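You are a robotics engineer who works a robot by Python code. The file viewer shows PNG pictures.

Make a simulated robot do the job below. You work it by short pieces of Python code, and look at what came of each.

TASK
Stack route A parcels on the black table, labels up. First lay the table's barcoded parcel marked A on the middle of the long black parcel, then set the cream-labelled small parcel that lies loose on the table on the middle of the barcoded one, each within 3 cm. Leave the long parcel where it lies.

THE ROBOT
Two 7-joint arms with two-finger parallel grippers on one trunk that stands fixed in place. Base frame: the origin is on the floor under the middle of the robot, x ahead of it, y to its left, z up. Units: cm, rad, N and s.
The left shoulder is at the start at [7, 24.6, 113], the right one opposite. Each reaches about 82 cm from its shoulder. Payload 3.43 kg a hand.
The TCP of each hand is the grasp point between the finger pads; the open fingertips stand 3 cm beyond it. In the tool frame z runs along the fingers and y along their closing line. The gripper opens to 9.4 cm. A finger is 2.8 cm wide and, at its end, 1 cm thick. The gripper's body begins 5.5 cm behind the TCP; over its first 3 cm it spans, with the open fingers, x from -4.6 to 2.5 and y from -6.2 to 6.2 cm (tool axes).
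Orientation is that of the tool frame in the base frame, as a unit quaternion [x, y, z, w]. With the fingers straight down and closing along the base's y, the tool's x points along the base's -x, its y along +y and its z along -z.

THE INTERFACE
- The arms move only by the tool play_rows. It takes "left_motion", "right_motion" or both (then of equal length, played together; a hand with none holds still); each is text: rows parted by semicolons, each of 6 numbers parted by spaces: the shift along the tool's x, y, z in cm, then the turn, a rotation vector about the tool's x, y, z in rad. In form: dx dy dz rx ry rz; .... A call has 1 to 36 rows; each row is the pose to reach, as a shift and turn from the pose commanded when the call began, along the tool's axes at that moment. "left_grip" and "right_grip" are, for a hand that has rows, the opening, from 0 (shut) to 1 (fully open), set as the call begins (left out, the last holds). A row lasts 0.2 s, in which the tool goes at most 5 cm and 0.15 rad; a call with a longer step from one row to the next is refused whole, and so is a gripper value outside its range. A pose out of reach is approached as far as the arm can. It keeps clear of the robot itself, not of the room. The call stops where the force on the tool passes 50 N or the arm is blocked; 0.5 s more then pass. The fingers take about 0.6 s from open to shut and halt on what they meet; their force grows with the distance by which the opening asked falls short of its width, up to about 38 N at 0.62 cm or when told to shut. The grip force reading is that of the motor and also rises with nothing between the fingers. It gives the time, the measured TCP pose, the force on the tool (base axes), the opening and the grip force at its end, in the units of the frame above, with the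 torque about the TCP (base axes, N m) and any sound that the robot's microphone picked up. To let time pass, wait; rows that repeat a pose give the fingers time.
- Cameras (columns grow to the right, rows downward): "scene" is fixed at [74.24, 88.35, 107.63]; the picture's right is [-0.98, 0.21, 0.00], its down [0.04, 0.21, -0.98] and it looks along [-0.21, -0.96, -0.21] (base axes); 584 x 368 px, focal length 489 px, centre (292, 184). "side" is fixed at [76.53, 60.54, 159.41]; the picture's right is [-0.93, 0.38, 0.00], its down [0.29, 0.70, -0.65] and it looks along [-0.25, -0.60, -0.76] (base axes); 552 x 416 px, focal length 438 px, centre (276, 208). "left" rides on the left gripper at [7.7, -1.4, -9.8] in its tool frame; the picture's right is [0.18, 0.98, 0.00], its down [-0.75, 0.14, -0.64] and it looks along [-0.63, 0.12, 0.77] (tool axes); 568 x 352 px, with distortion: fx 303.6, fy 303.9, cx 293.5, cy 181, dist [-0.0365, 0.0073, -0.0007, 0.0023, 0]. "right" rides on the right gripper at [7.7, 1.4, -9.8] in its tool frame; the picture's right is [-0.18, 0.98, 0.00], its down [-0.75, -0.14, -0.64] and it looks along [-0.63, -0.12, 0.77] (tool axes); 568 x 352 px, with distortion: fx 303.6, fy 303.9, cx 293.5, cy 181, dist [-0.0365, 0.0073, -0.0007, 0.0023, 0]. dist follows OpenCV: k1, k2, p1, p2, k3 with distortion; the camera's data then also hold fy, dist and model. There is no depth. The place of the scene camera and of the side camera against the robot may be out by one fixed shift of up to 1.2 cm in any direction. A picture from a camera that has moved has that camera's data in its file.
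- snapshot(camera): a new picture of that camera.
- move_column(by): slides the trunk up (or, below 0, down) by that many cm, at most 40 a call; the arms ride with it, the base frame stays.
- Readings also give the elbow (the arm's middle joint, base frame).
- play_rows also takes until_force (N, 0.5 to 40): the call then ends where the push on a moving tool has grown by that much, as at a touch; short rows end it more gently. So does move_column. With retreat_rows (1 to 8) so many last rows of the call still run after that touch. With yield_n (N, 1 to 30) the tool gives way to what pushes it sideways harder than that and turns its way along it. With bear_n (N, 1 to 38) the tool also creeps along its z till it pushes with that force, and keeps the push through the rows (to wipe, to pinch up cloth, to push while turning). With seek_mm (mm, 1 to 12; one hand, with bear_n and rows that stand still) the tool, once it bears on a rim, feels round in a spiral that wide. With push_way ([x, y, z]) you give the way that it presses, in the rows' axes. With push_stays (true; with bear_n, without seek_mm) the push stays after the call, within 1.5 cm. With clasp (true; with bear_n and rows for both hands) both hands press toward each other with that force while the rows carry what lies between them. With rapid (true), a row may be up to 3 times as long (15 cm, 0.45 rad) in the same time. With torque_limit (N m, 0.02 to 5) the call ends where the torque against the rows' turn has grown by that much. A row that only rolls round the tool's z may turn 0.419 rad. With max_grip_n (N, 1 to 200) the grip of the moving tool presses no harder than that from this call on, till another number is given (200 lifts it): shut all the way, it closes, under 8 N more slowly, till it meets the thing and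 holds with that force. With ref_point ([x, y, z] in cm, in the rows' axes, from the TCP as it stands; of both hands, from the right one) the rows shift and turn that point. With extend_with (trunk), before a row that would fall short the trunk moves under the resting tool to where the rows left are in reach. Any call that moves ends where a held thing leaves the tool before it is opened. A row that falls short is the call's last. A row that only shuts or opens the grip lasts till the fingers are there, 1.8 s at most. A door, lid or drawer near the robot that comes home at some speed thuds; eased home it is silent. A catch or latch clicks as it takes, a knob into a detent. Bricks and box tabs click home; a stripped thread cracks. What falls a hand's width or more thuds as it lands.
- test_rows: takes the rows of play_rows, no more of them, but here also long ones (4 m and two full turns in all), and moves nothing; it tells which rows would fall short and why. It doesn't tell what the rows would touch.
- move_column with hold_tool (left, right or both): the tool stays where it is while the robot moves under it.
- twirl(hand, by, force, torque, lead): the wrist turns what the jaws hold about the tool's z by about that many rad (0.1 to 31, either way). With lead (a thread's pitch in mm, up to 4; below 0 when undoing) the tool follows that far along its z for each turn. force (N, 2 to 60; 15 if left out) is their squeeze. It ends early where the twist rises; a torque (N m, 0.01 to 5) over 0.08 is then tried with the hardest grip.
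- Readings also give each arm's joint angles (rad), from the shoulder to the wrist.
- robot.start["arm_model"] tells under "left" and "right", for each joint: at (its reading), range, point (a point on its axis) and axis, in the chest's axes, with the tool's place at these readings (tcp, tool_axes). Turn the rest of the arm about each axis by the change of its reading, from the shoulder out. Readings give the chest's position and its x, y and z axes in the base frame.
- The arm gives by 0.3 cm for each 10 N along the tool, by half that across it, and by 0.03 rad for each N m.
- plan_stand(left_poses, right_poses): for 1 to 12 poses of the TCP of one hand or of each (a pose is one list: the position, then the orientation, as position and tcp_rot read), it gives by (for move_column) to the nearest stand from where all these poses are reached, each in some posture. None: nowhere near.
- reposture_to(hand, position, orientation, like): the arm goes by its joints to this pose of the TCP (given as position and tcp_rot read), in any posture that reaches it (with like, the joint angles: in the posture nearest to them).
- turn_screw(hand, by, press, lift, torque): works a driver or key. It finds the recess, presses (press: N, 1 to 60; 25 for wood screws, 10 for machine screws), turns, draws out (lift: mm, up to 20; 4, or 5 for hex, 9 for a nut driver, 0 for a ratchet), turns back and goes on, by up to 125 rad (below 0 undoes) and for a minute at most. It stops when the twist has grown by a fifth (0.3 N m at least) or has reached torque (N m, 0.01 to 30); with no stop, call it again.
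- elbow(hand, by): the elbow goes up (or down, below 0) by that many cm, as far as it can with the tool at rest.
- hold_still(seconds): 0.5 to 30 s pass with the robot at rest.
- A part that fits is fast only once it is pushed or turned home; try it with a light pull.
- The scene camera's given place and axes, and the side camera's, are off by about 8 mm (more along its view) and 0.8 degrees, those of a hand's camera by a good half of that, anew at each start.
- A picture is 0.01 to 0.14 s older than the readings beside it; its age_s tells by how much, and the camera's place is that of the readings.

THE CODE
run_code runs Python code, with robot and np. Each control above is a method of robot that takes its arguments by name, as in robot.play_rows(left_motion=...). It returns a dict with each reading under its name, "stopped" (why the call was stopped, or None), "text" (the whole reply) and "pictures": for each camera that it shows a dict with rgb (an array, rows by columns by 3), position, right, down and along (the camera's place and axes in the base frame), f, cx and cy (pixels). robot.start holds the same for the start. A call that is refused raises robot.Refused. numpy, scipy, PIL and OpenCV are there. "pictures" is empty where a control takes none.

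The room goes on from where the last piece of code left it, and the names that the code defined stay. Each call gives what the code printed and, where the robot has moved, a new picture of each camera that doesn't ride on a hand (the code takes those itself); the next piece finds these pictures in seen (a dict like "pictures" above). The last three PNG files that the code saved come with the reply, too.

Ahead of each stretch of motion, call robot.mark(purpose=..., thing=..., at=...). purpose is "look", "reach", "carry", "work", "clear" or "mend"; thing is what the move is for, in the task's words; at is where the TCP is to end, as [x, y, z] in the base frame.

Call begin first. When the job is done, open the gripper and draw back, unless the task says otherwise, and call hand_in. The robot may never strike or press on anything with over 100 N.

Request:
begin()

```text
The code runs in /workdir/runs/start0.
clock: 0.0
left_position: [48.52, 33.01, 103.96]
left_tcp_rot: [0.0, 1.0, 0.0, 0.0]
left_contact_force: [-0.9, 0.2, 0.3]
left_ft_torque: [-0.01, -0.03, 0.01]
left_finger_gap: 9.38
left_finger_force: 0.1
left_joint angles: [2.758, -0.075, -0.284, 1.801, 0.525, -1.169, -0.033]
left_elbow: [20.45, 23.15, 138.57]
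right_position: [42.28, -4.15, 102.04]
right_tcp_rot: [0.0, 1.0, 0.0, 0.0]
right_contact_force: [0.2, 0.3, 0.1]
right_ft_torque: [-0.04, -0.01, 0.02]
right_finger_gap: 9.4
right_finger_force: 0.2
right_joint angles: [2.794, -0.086, 0.553, 1.89, 0.148, -1.07, 0.923]
right_elbow: [19.35, -20.63, 139.12]
trunk travel left (down, up): [-71.0, 13.0]
chest position: [0.03, 0.04, 113.0]
chest axes: [[1.0, -0.0002, -0.0001], [0.0002, 1.0, -0.0001], [0.0001, 0.0001, 1.0]]
at 0 s; pictures: scene, side
```

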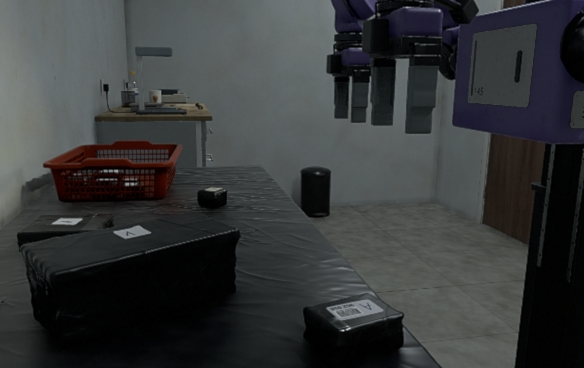

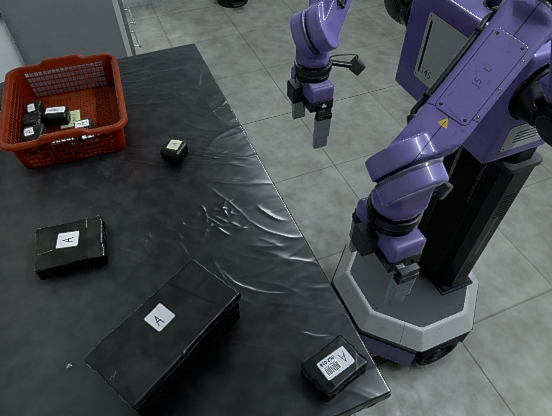

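```python
from PIL import Image
import numpy as np
print(robot.start.keys())
P=robot.start['pictures']
for k,v in P.items():
    print(k,{a:b for a,b in v.items() if a!='rgb'})
def save(img,name,s=1,box=None):
    im=Image.fromarray(np.asarray(img).astype(np.uint8))
    if box: im=im.crop(box)
    im=im.resize((int(im.width*s),int(im.height*s)),Image.LANCZOS)
    im.save(name)
save(P['side']['rgb'],'side.png',2.5)
save(P['scene']['rgb'],'scene.png',2.5)
print(robot.start['arm_model'])
```

```text
dict_keys(['stopped', 'text', 'clock', 'left_position', 'left_tcp_rot', 'left_contact_force', 'left_ft_torque', 'left_finger_gap', 'left_finger_force', 'left_joint angles', 'left_elbow', 'right_position', 'right_tcp_rot', 'right_contact_force', 'right_ft_torque', 'right_finger_gap', 'right_finger_force', 'right_joint angles', 'right_elbow', 'trunk travel left (down, up)', 'chest position', 'chest axes', 'pictures', 'arm_model'])
scene {'position': array([ 74.24,  88.35, 107.63]), 'right': array([-0.9777,  0.2102,  0.    ]), 'down': array([ 0.0444,  0.2065, -0.9774]), 'along': array([-0.2054, -0.9556, -0.2112]), 'f': 489.3, 'cx': 292.0, 'cy': 184.0, 'age_s': 0.088}
right {'position': array([ 34.45,  -2.73, 111.86]), 'right': array([1.856e-01, 9.826e-01, 1.000e-04]), 'down': array([ 0.7533, -0.1423,  0.6422]), 'along': array([ 0.631 , -0.1191, -0.7665]), 'f': 303.6, 'cx': 293.5, 'cy': 181.0, 'fy': 303.9, 'dist': array([-0.0365,  0.0073, -0.0007,  0.0023,  0.    ]), 'model': 'radial', 'age_s': 0.08}
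left {'position': array([ 40.86,  31.32, 113.89]), 'right': array([-1.838e-01,  9.830e-01, -6.000e-04]), 'down': array([0.7539, 0.1414, 0.6415]), 'along': array([ 0.6307,  0.1174, -0.7671]), 'f': 303.6, 'cx': 293.5, 'cy': 181.0, 'fy': 303.9, 'dist': array([-0.0365,  0.0073, -0.0007,  0.0023,  0.    ]), 'model': 'radial', 'age_s': 0.086}
side {'position': array([ 76.53,  60.54, 159.41]), 'right': array([-0.9254,  0.379 ,  0.    ]), 'down': array([ 0.2869,  0.7005, -0.6535]), 'along': array([-0.2477, -0.6047, -0.7569]), 'f': 438.1, 'cx': 276.0, 'cy': 208.0, 'age_s': 0.074}
{'left': {'at': [2.7571, -0.07487, -0.28449, 1.80135, 0.52587, -1.16989, -0.03246], 'range': [[-1.15192, 2.96706], [-0.40143, 2.56563], [-2.56563, 2.56563], [0.03491, 2.51327], [-2.86234, 2.86234], [-2.86234, 2.86234], [-3.00197, 3.00197]], 'point': [[6.99, 17.7, 0.01], [6.99, 24.62, 0.01], [10.23, 23.97, 8.04], [20.47, 23.28, 25.77], [30.6, 26.35, 22.4], [48.53, 32.94, 10.06], [48.54, 32.94, 4.56]], 'axis': [[0.0, -1.0, -0.0001], [-0.927, 0.0, 0.375], [-0.3739, 0.0749, -0.9244], [-0.2333, 0.9571, 0.172], [-0.7885, -0.2897, 0.5426], [0.0277, -0.8656, 0.5], [-0.0002, -0.0001, 1.0]], 'slides': [False, False, False, False, False, False, False], 'tcp': [48.54, 32.94, -8.94], 'tool_axes': [[-1.0, 0.0003, -0.0002], [0.0003, 1.0, 0.0001], [0.0002, 0.0001, -1.0]]}, 'right': {'at': [2.79375, -0.08639, 0.55362, 1.89072, 0.14835, -1.06989, 0.92363], 'range': [[-1.15192, 2.96706], [-0.40143, 2.56563], [-2.56563, 2.56563], [0.03491, 2.51327], [-2.86234, 2.86234], [-2.86234, 2.86234], [-3.00197, 3.00197]], 'point': [[6.99, -17.72, 0.01], [6.99, -24.64, 0.01], [9.93, -23.89, 8.14], [19.14, -20.59, 26.14], [27.66, -14.83, 21.94], [42.16, -4.13, 8.06], [42.16, -4.13, 2.56]], 'axis': [[0.0, -1.0, -0.0001], [0.9401, 0.0, -0.3408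], [0.3396, 0.0862, 0.9366], [-0.5193, 0.8475, 0.1103], [0.6377, 0.4702, -0.6101], [0.6909, -0.5222, -0.5001], [0.0002, 0.0001, -1.0]], 'slides': [False, False, False, False, False, False, False], 'tcp': [42.16, -4.13, -10.94], 'tool_axes': [[-1.0, 0.0001, -0.0002], [0.0001, 1.0, 0.0001], [0.0002, 0.0001, -1.0]]}}
at 0 s; pictures: side.png, scene.png
```

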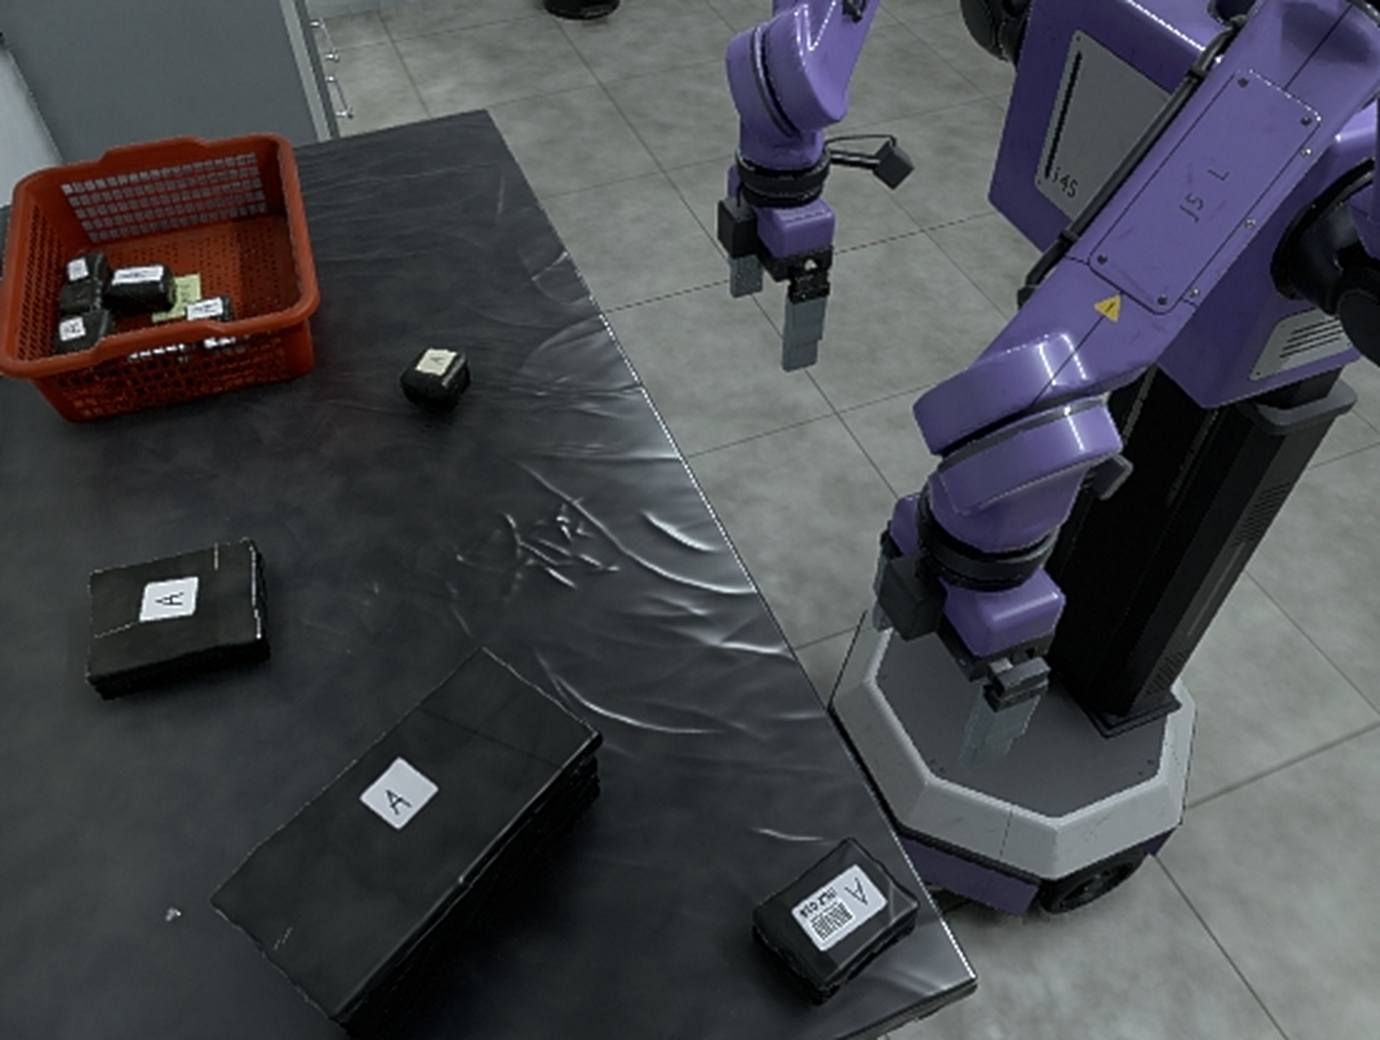

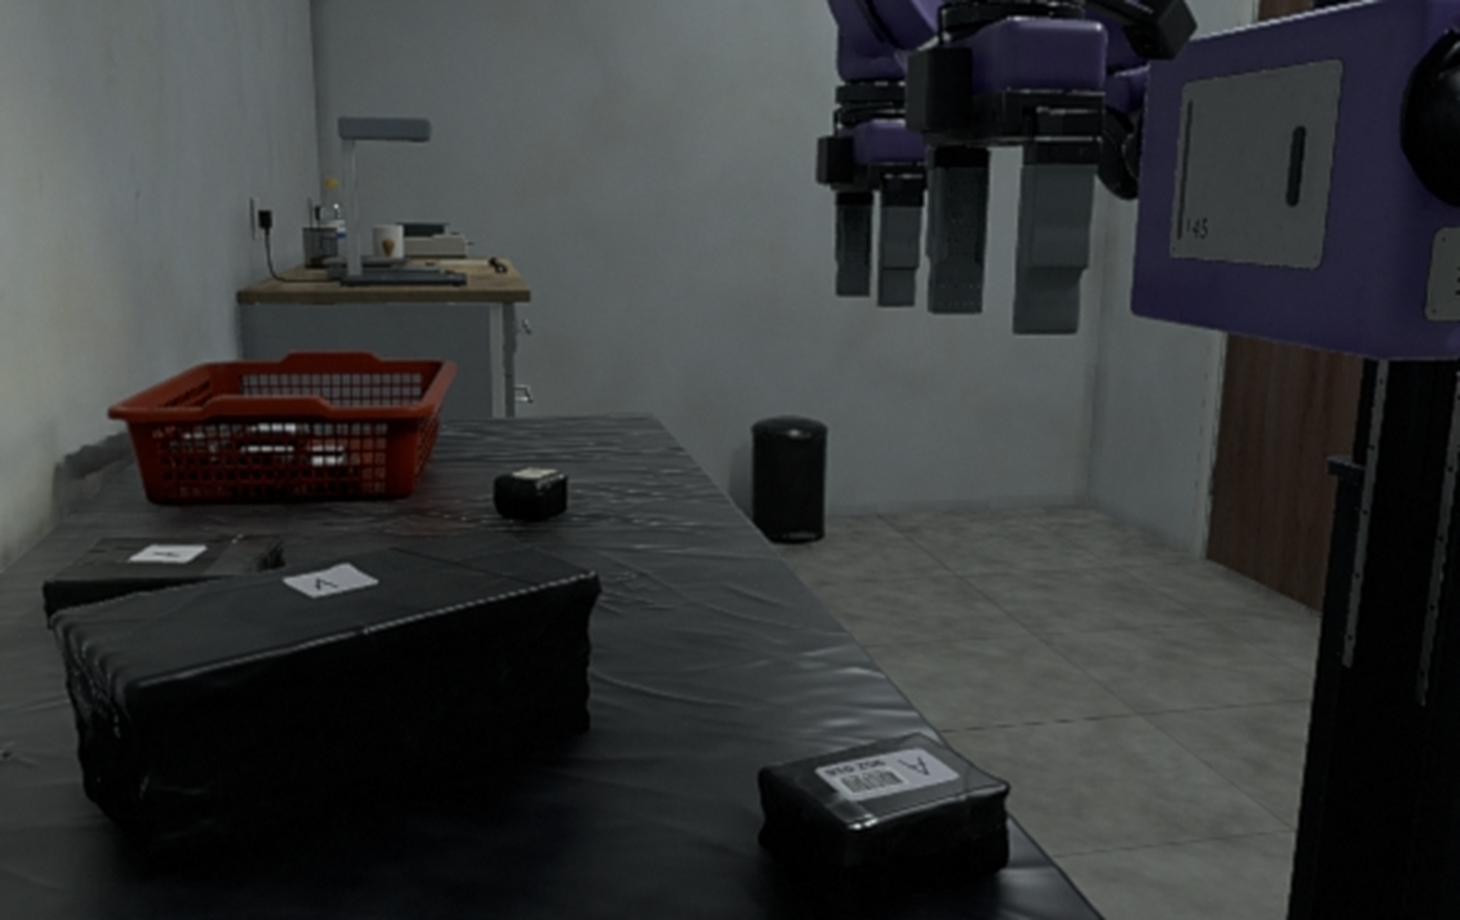

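```python
def gam(img,g=0.6):
    return (255*(np.asarray(img)/255.)**g).astype(np.uint8)
save(gam(P['left']['rgb']),'left.png',2.5)
save(gam(P['right']['rgb']),'right.png',2.5)
```

```text
at 0 s; pictures: left.png, right.png
```

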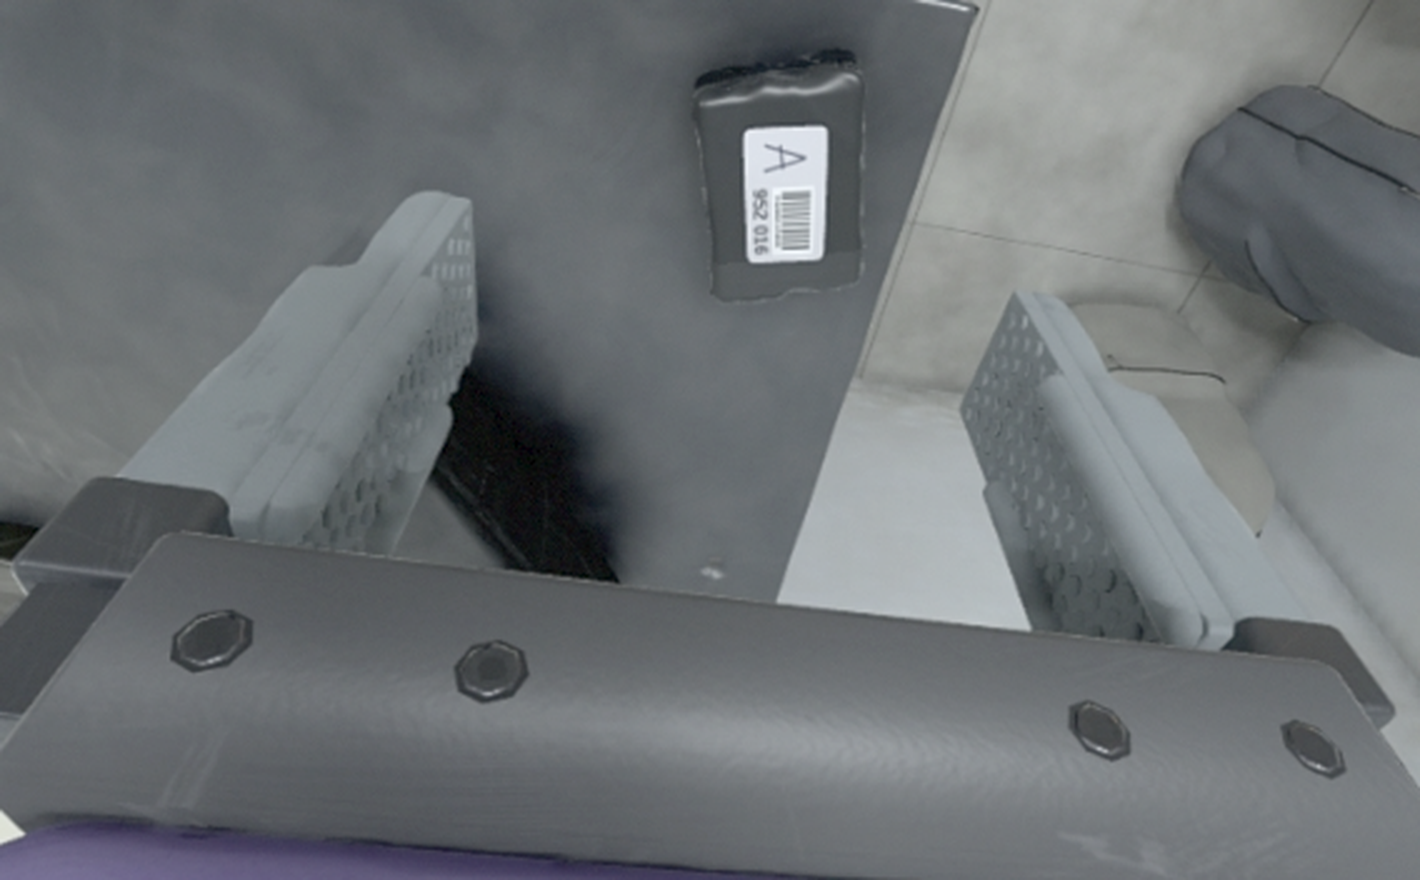

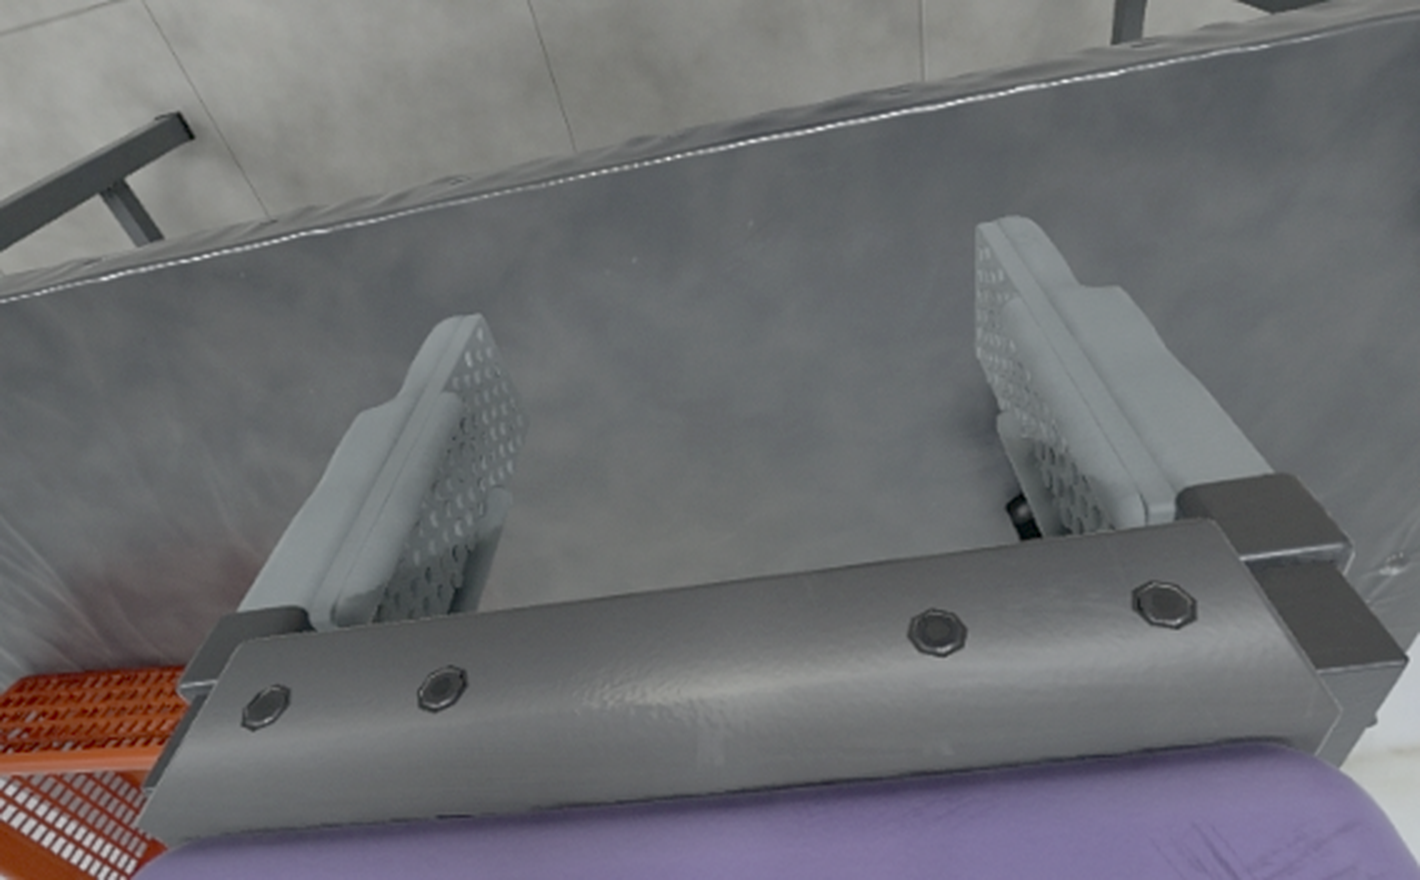

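```python
import cv2
from PIL import ImageDraw
def zoom(c,box,name,s=10,g=0.55,pts=None):
    im=Image.fromarray(gam(c['rgb'],g)).crop(box)
    im=im.resize((im.width*s,im.height*s),Image.BICUBIC)
    d=ImageDraw.Draw(im)
    step=10
    for x in range((box[0]//step+1)*step,box[2],step):
        X=(x-box[0])*s; d.line([X,0,X,8],fill=(255,255,0)); d.text((X+2,8),str(x),fill=(255,255,0))
    for y in range((box[1]//step+1)*step,box[3],step):
        Y=(y-box[1])*s; d.line([0,Y,8,Y],fill=(255,255,0)); d.text((10,Y-4),str(y),fill=(255,255,0))
    if pts is not None:
        for p in pts:
            X=(p[0]-box[0])*s;Y=(p[1]-box[1])*s
            d.ellipse([X-3,Y-3,X+3,Y+3],outline=(255,0,0))
    im.save(name)
def ray(c,u,v):
    # continuous coords: pixel centre at +0.5
    x=(u-c['cx'])/c['f']; y=(v-c['cy'])/c.get('fy',c['f'])
    if 'dist' in c:
        p=cv2.undistortPoints(np.array([[[x,y]]],float),np.eye(3),np.array(c['dist'],float))[0,0]; x,y=p
    d=np.array(c['along'])+x*np.array(c['right'])+y*np.array(c['down'])
    return np.array(c['position'],float),d/np.linalg.norm(d)
def proj(c,p):
    q=np.array(p,float)-c['position']
    x=q@c['right']/(q@c['along']); y=q@c['down']/(q@c['along'])
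    if 'dist' in c:
        k1,k2,p1,p2,k3=c['dist']; r=x*x+y*y; s=1+k1*r+k2*r*r+k3*r**3
        x,y=x*s+2*p1*x*y+p2*(r+2*x*x), y*s+p1*(r+2*y*y)+2*p2*x*y
    return np.array([c['cx']+c['f']*x,c['cy']+c.get('fy',c['f'])*y])
def onz(c,u,v,z):
    o,d=ray(c,u,v); return o+d*(z-o[2])/d[2]
def tri(obs):
    A=np.zeros((3,3));b=np.zeros(3)
    rs=[ray(*o) for o in obs]
    for o,d in rs:
        M=np.eye(3)-np.outer(d,d);A+=M;b+=M@o
    p=np.linalg.solve(A,b)
    return p,[round(float(np.linalg.norm(np.cross(p-o,d))),2) for o,d in rs]
np.set_printoptions(precision=2,suppress=True)
zoom(P['side'],(290,320,400,416),'a.png',10)
zoom(P['scene'],(290,280,420,368),'b.png',10)
zoom(P['left'],(260,0,400,135),'c.png',8)
```

```text
at 0 s; pictures: a.png, b.png, c.png
```

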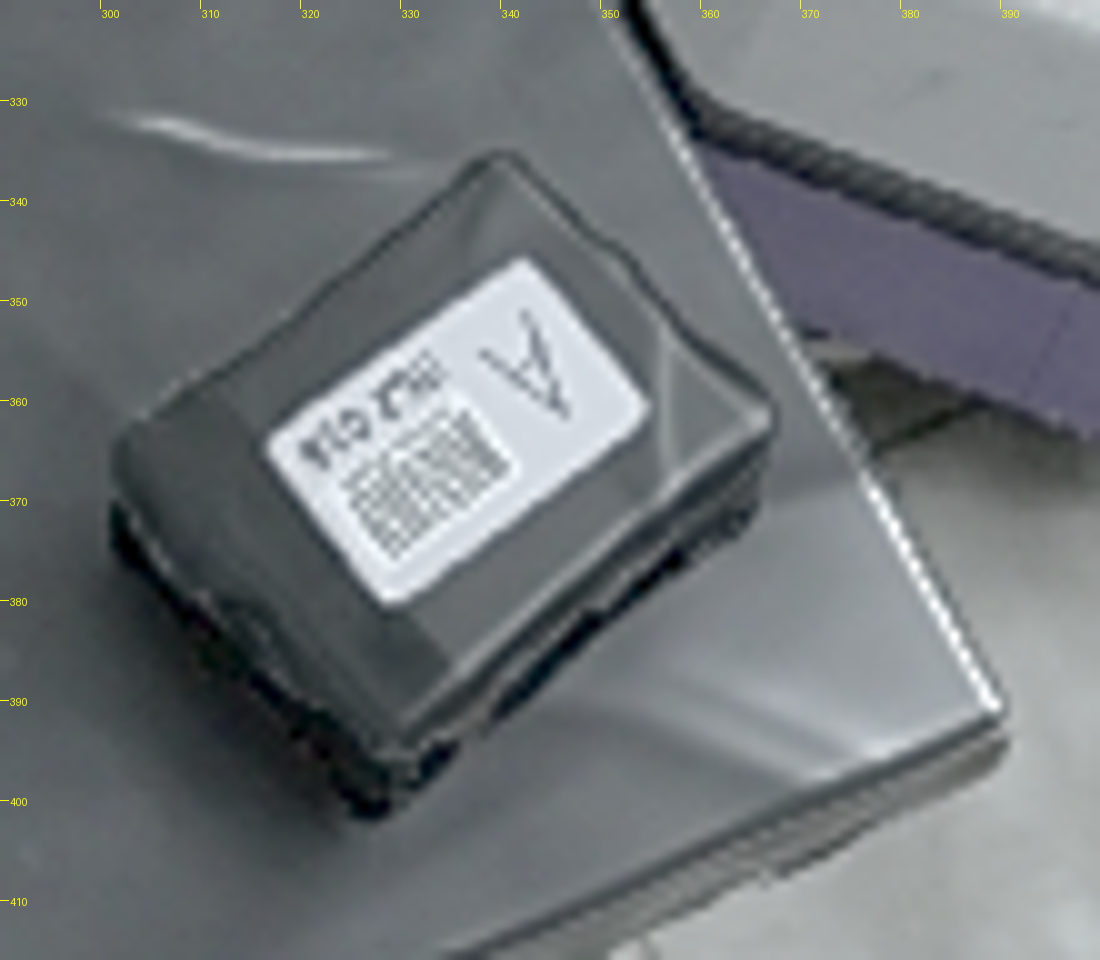

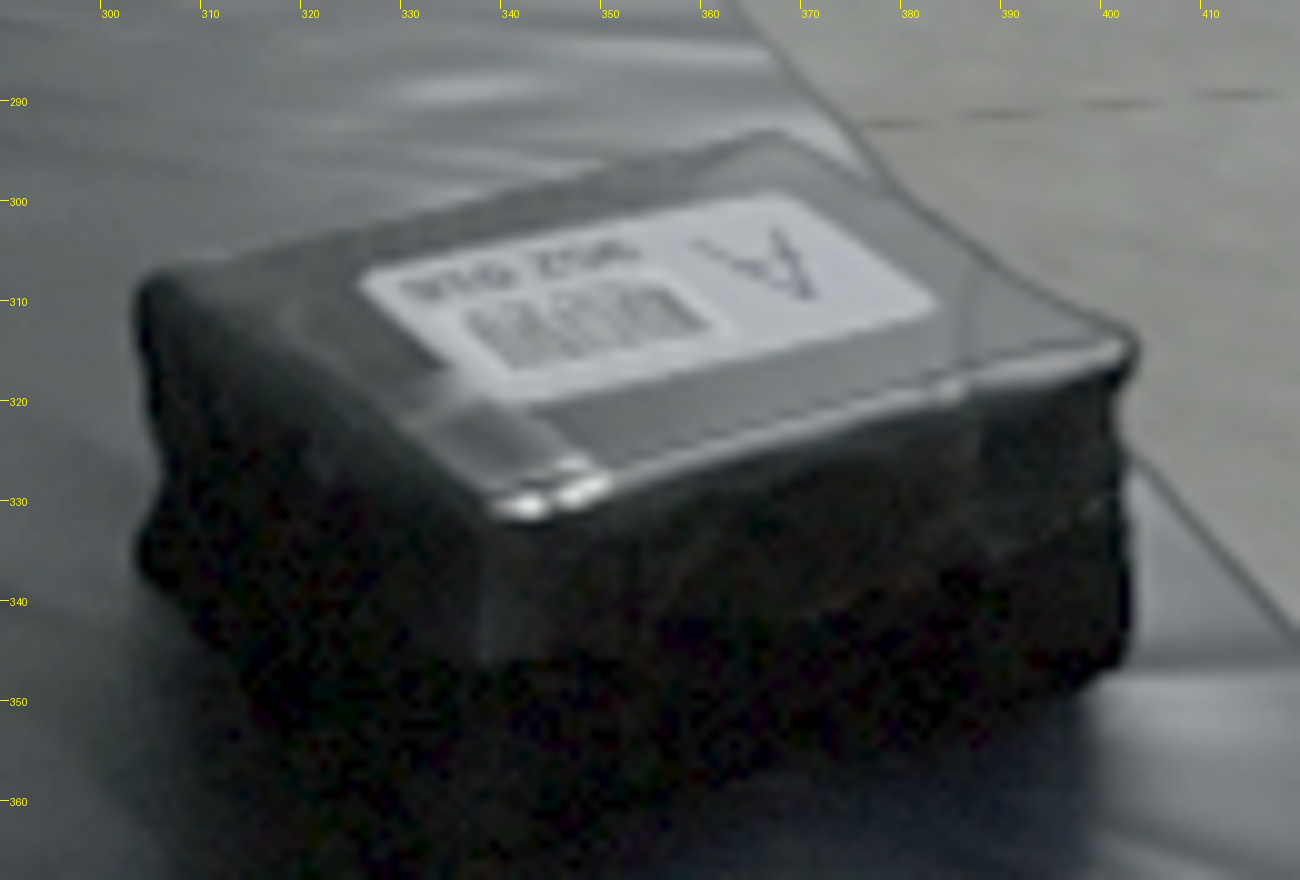

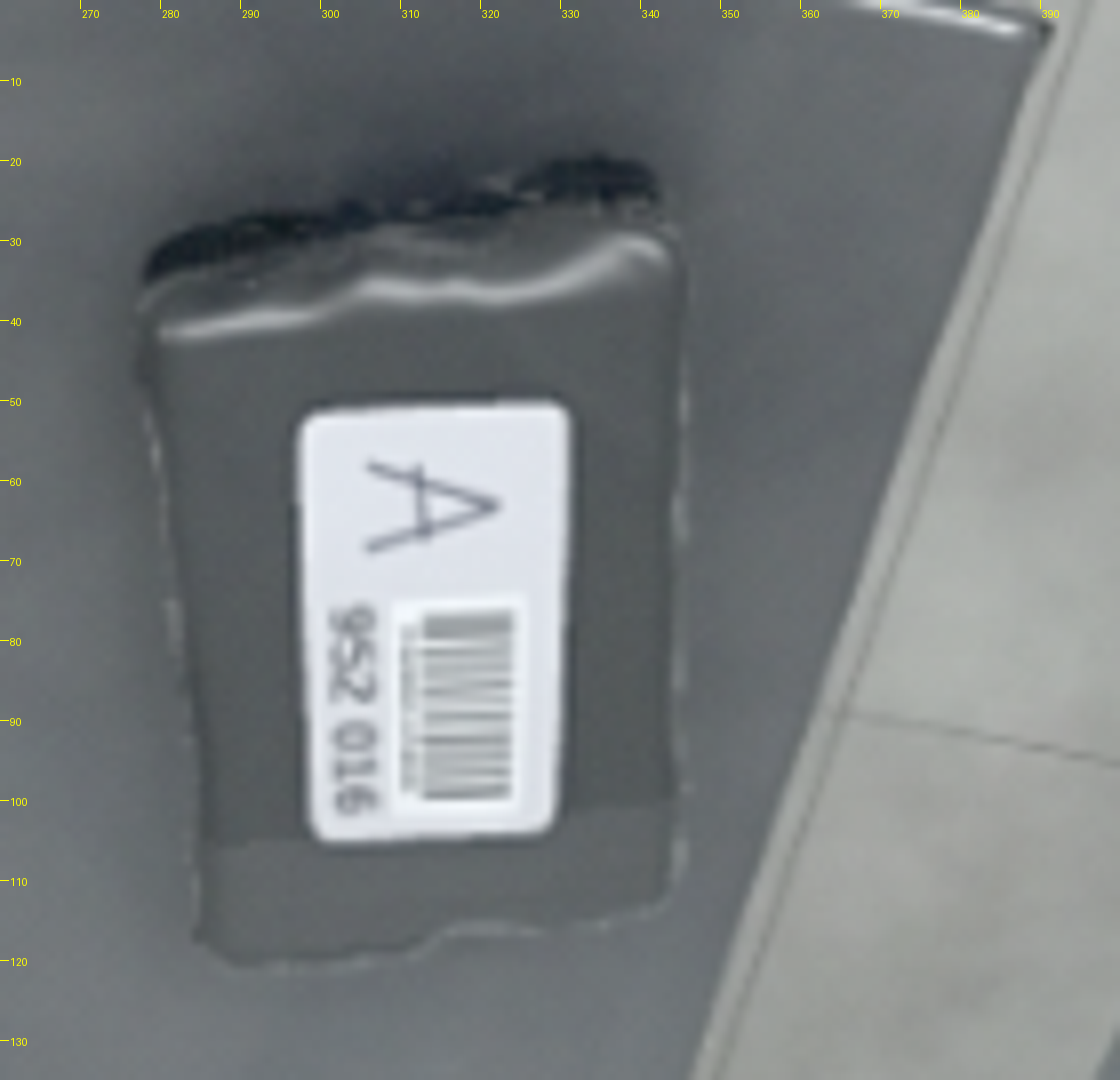

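```python
S,C,L0,R0=P['side'],P['scene'],P['left'],P['right']
lab=[((342.5,345.3),(368,298.8),(297.2,51.2)),((355.5,360.7),(384.5,310.3),(331.3,49.8)),((329,381),(340,321.3),(329.3,103.7)),((316,365),(325,307.7),(299,105.5))]
for s,c,l in lab:
    print(tri([(S,*s),(C,*c),(L0,*l)]),tri([(S,*s),(C,*c)]),tri([(S,*s),(L0,*l)]),tri([(C,*c),(L0,*l)]))
print('corner',tri([(S,390.3,391.3),(L0,390,3.5)]))
zoom(S,(70,245,255,416),'a.png',6)
zoom(C,(10,200,250,350),'b.png',6,g=0.45)
im=Image.new('RGB',(1400,700))
zoom(S,(150,125,200,175),'t1.png',14);zoom(C,(187,172,237,222),'t2.png',14)
im.paste(Image.open('t1.png'),(0,0));im.paste(Image.open('t2.png'),(700,0));im.save('c.png')
```

```text
(array([51.65, 33.27, 79.49]), [0.1, 0.73, 0.78]) (array([52.17, 33.42, 79.98]), [0.27, 0.27]) (array([51.33, 33.35, 78.73]), [0.34, 0.34]) (array([51.6 , 33.24, 79.53]), [0.75, 0.75])
(array([50.83, 36.85, 79.58]), [0.11, 0.76, 0.82]) (array([51.37, 36.95, 80.03]), [0.28, 0.28]) (array([50.49, 36.99, 78.91]), [0.39, 0.39]) (array([50.77, 36.83, 79.63]), [0.79, 0.79])
(array([57.05, 38.32, 79.5 ]), [0.08, 0.73, 0.8]) (array([57.52, 38.41, 80.  ]), [0.26, 0.26]) (array([56.78, 38.45, 78.87]), [0.37, 0.37]) (array([57.  , 38.32, 79.53]), [0.76, 0.76])
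(array([57.93, 34.77, 79.54]), [0.12, 0.7, 0.75]) (array([58.4 , 34.99, 80.14]), [0.22, 0.22]) (array([57.72, 34.85, 78.75]), [0.31, 0.31]) (array([57.86, 34.74, 79.59]), [0.72, 0.72])
corner (array([45.57, 43.18, 73.93]), [0.44, 0.44])
at 0 s; pictures: t1.png, t2.png, c.png
```

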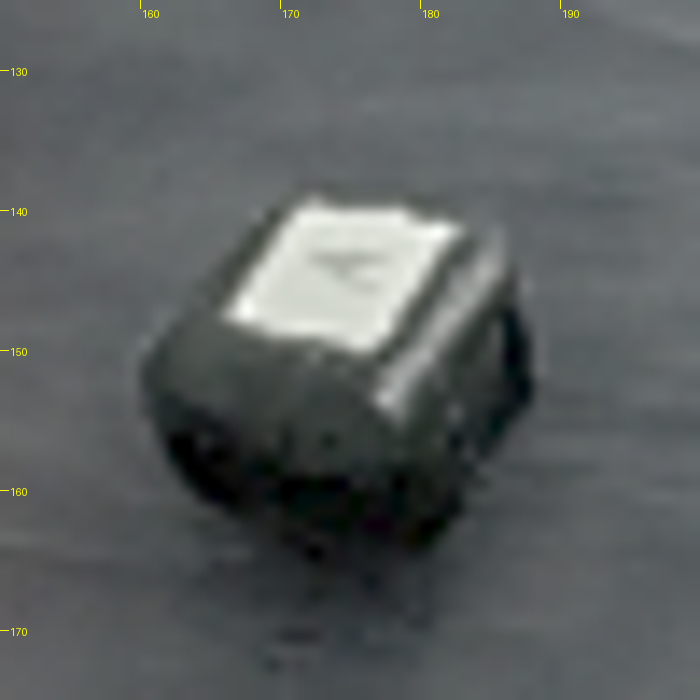

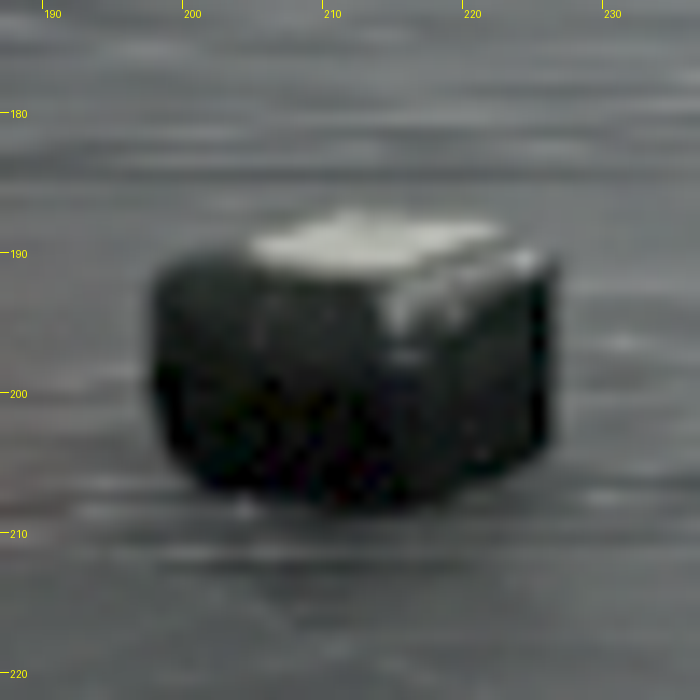

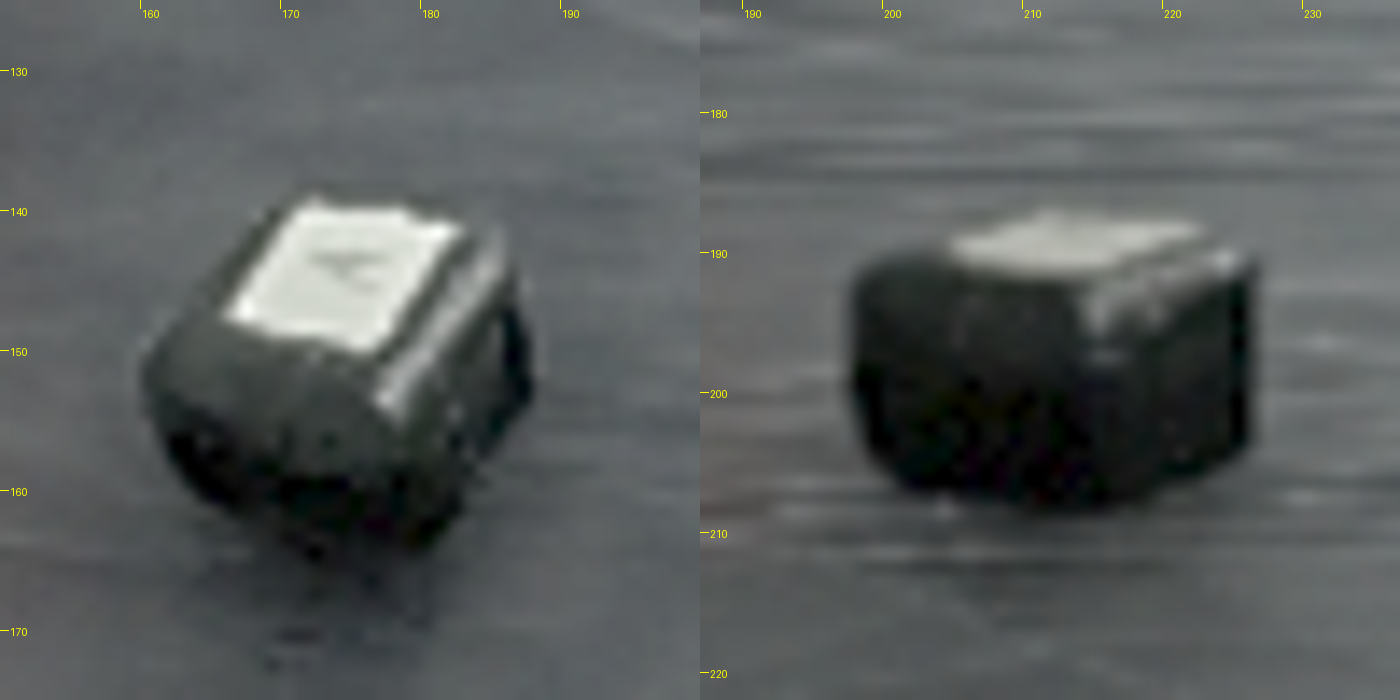

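View /workdir/runs/start0/a.png

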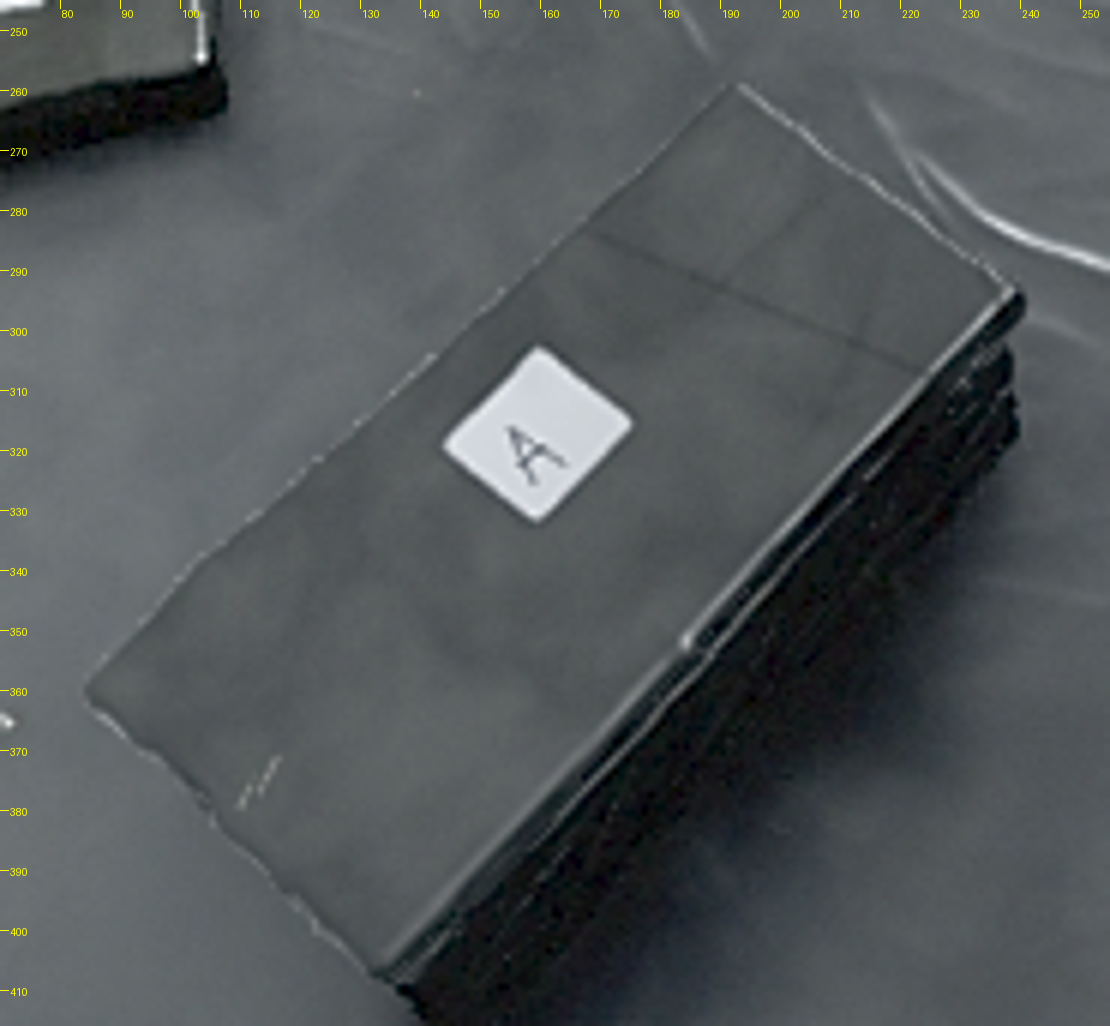

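View /workdir/runs/start0/b.png

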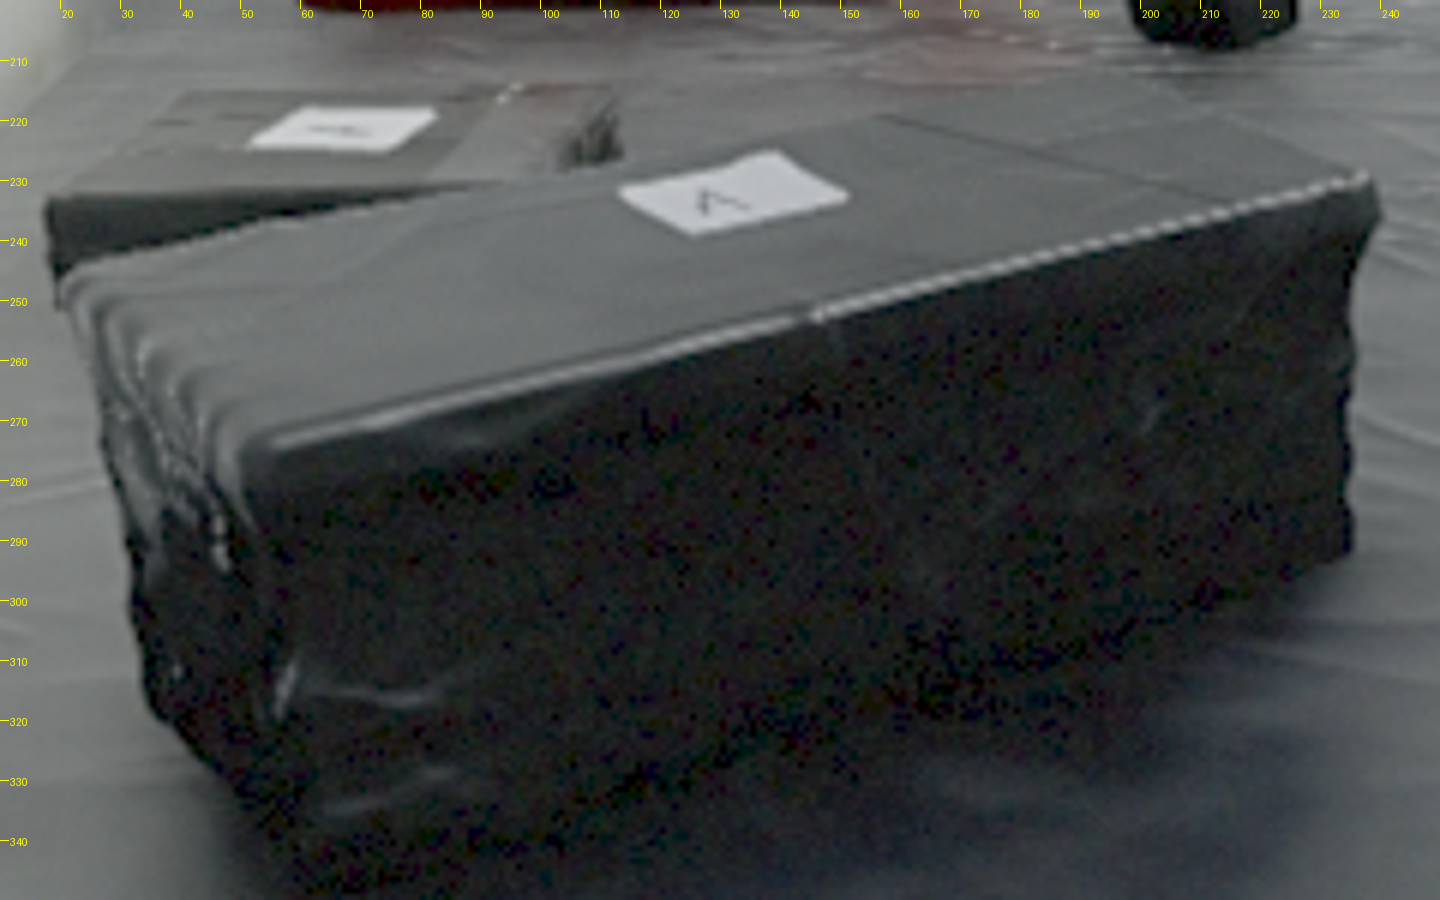

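```python
longlab=[((159.5,302.2),(138.5,224.5)),((176,315.5),(152.5,232.7)),((159.5,332.3),(125,239.5)),((143.3,319),(112,231.7))]
longc=[((192.3,258.3),(196.5,213)),((240.5,293),(239,229)),((133,408),(51,275.5)),((83.5,360),(19.5,245))]
for s,c in longlab+longc: print(tri([(S,*s),(C,*c)]))
cream=[((171.5,139),(211.5,187)),((183,141.2),(223.5,188.2)),((177,150.2),(215,191.7)),((165.8,147.6),(204.3,189.8))]
for s,c in cream: print(tri([(S,*s),(C,*c)]))
def tips(p,gap=9.4):
    out=[]
    for sy in(-1,1):
        for yy in (gap/2,gap/2+1):
            for sx in (-1.4,1.4):
                out.append(np.array(p)+[sx,sy*yy,-3])
    return out
T=tips(robot.start['left_position'])+tips(robot.start['right_position'])
zoom(C,(320,70,450,145),'a.png',10,pts=[proj(C,t) for t in T])
zoom(S,(275,85,350,160),'t1.png',9,pts=[proj(S,t) for t in T])
zoom(S,(340,235,420,310),'t2.png',9,pts=[proj(S,t) for t in T])
```

```text
(array([81.64, 15.44, 86.43]), [0.22, 0.22])
(array([79.45, 19.09, 86.16]), [0.21, 0.21])
(array([82.95, 21.13, 86.07]), [0.21, 0.21])
(array([85.1 , 17.56, 86.21]), [0.22, 0.22])
(array([73.21,  7.56, 85.55]), [0.05, 0.05])
(array([67.07, 18.97, 85.88]), [0.27, 0.27])
(array([89.67, 32.14, 85.93]), [0.24, 0.24])
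(array([96.01, 21.35, 86.31]), [0.28, 0.28])
(array([ 68.2 , -37.1 ,  80.11]), [0.42, 0.42])
(array([ 65.38, -35.01,  80.1 ]), [0.31, 0.31])
(array([ 67.75, -32.21,  79.93]), [0.27, 0.27])
(array([ 70.31, -34.21,  80.09]), [0.26, 0.26])
at 0 s; pictures: a.png, t1.png, t2.png
```

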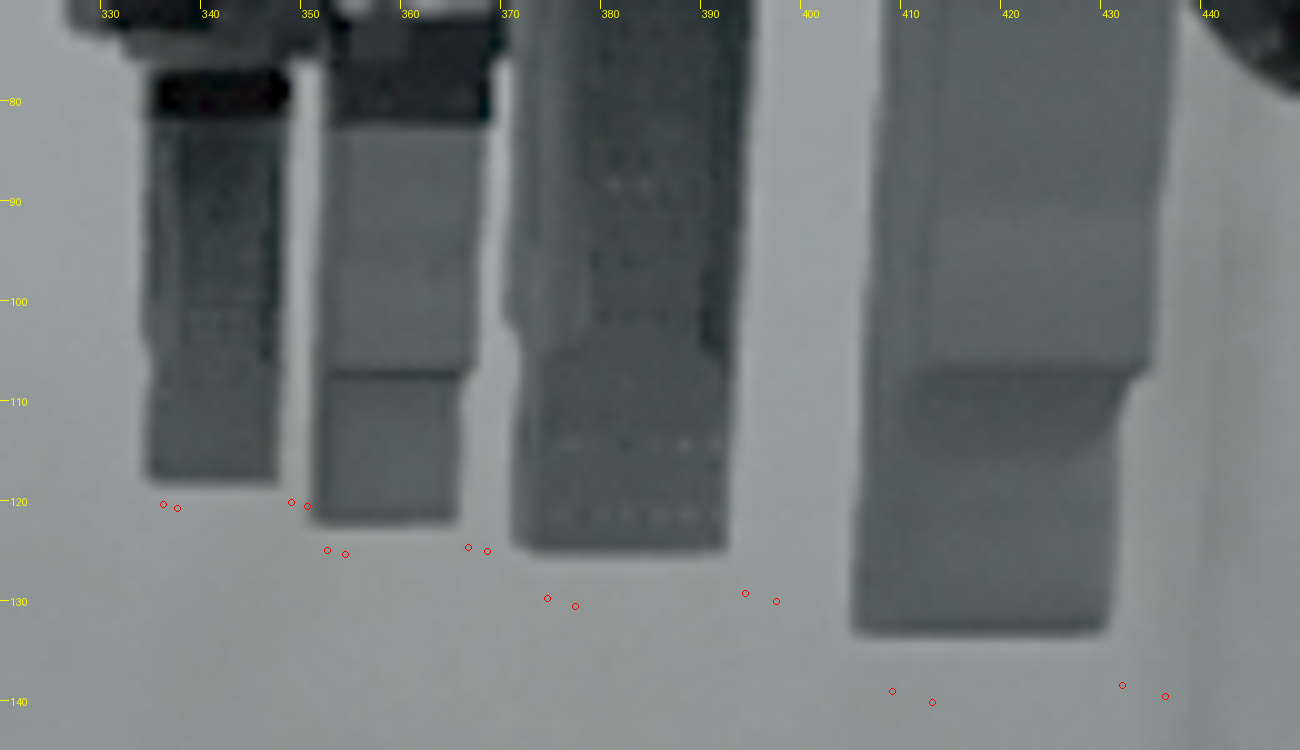

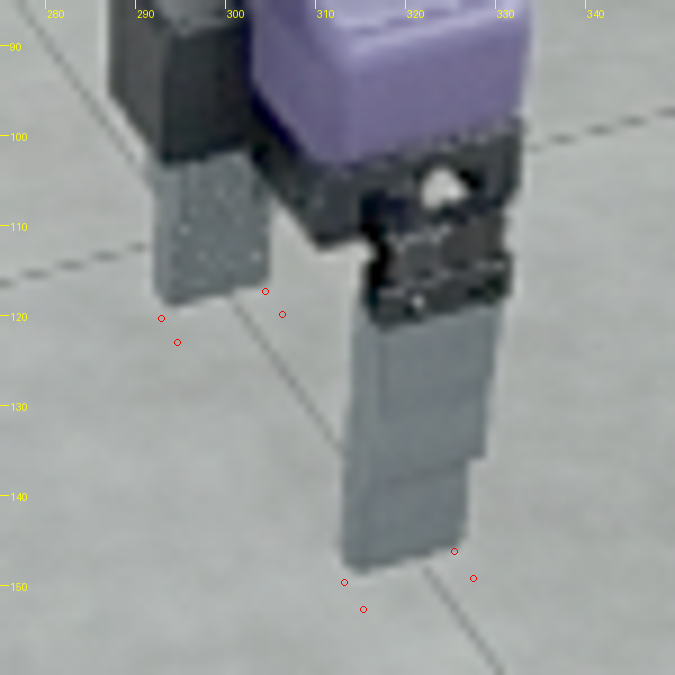

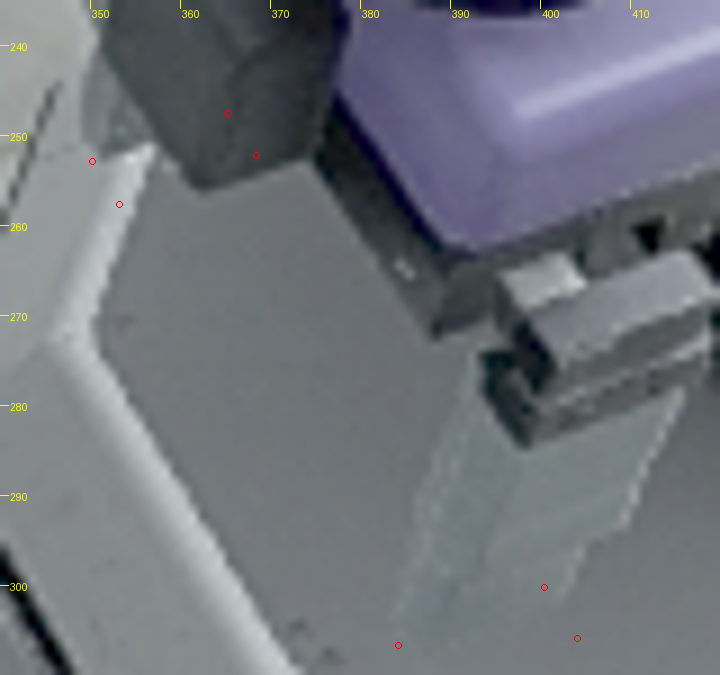

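```python
from scipy.spatial.transform import Rotation as Ro, Slerp
from scipy.optimize import least_squares
lp=np.array(robot.start['left_position']);rp=np.array(robot.start['right_position'])
zoom(L0,(130,60,450,200),'a.png',4,g=0.9,pts=[proj(L0,t) for t in tips(lp)])
zoom(R0,(130,60,450,200),'b.png',4,g=0.9,pts=[proj(R0,t) for t in tips(rp)])
```

```text
at 0 s; pictures: a.png, b.png
```

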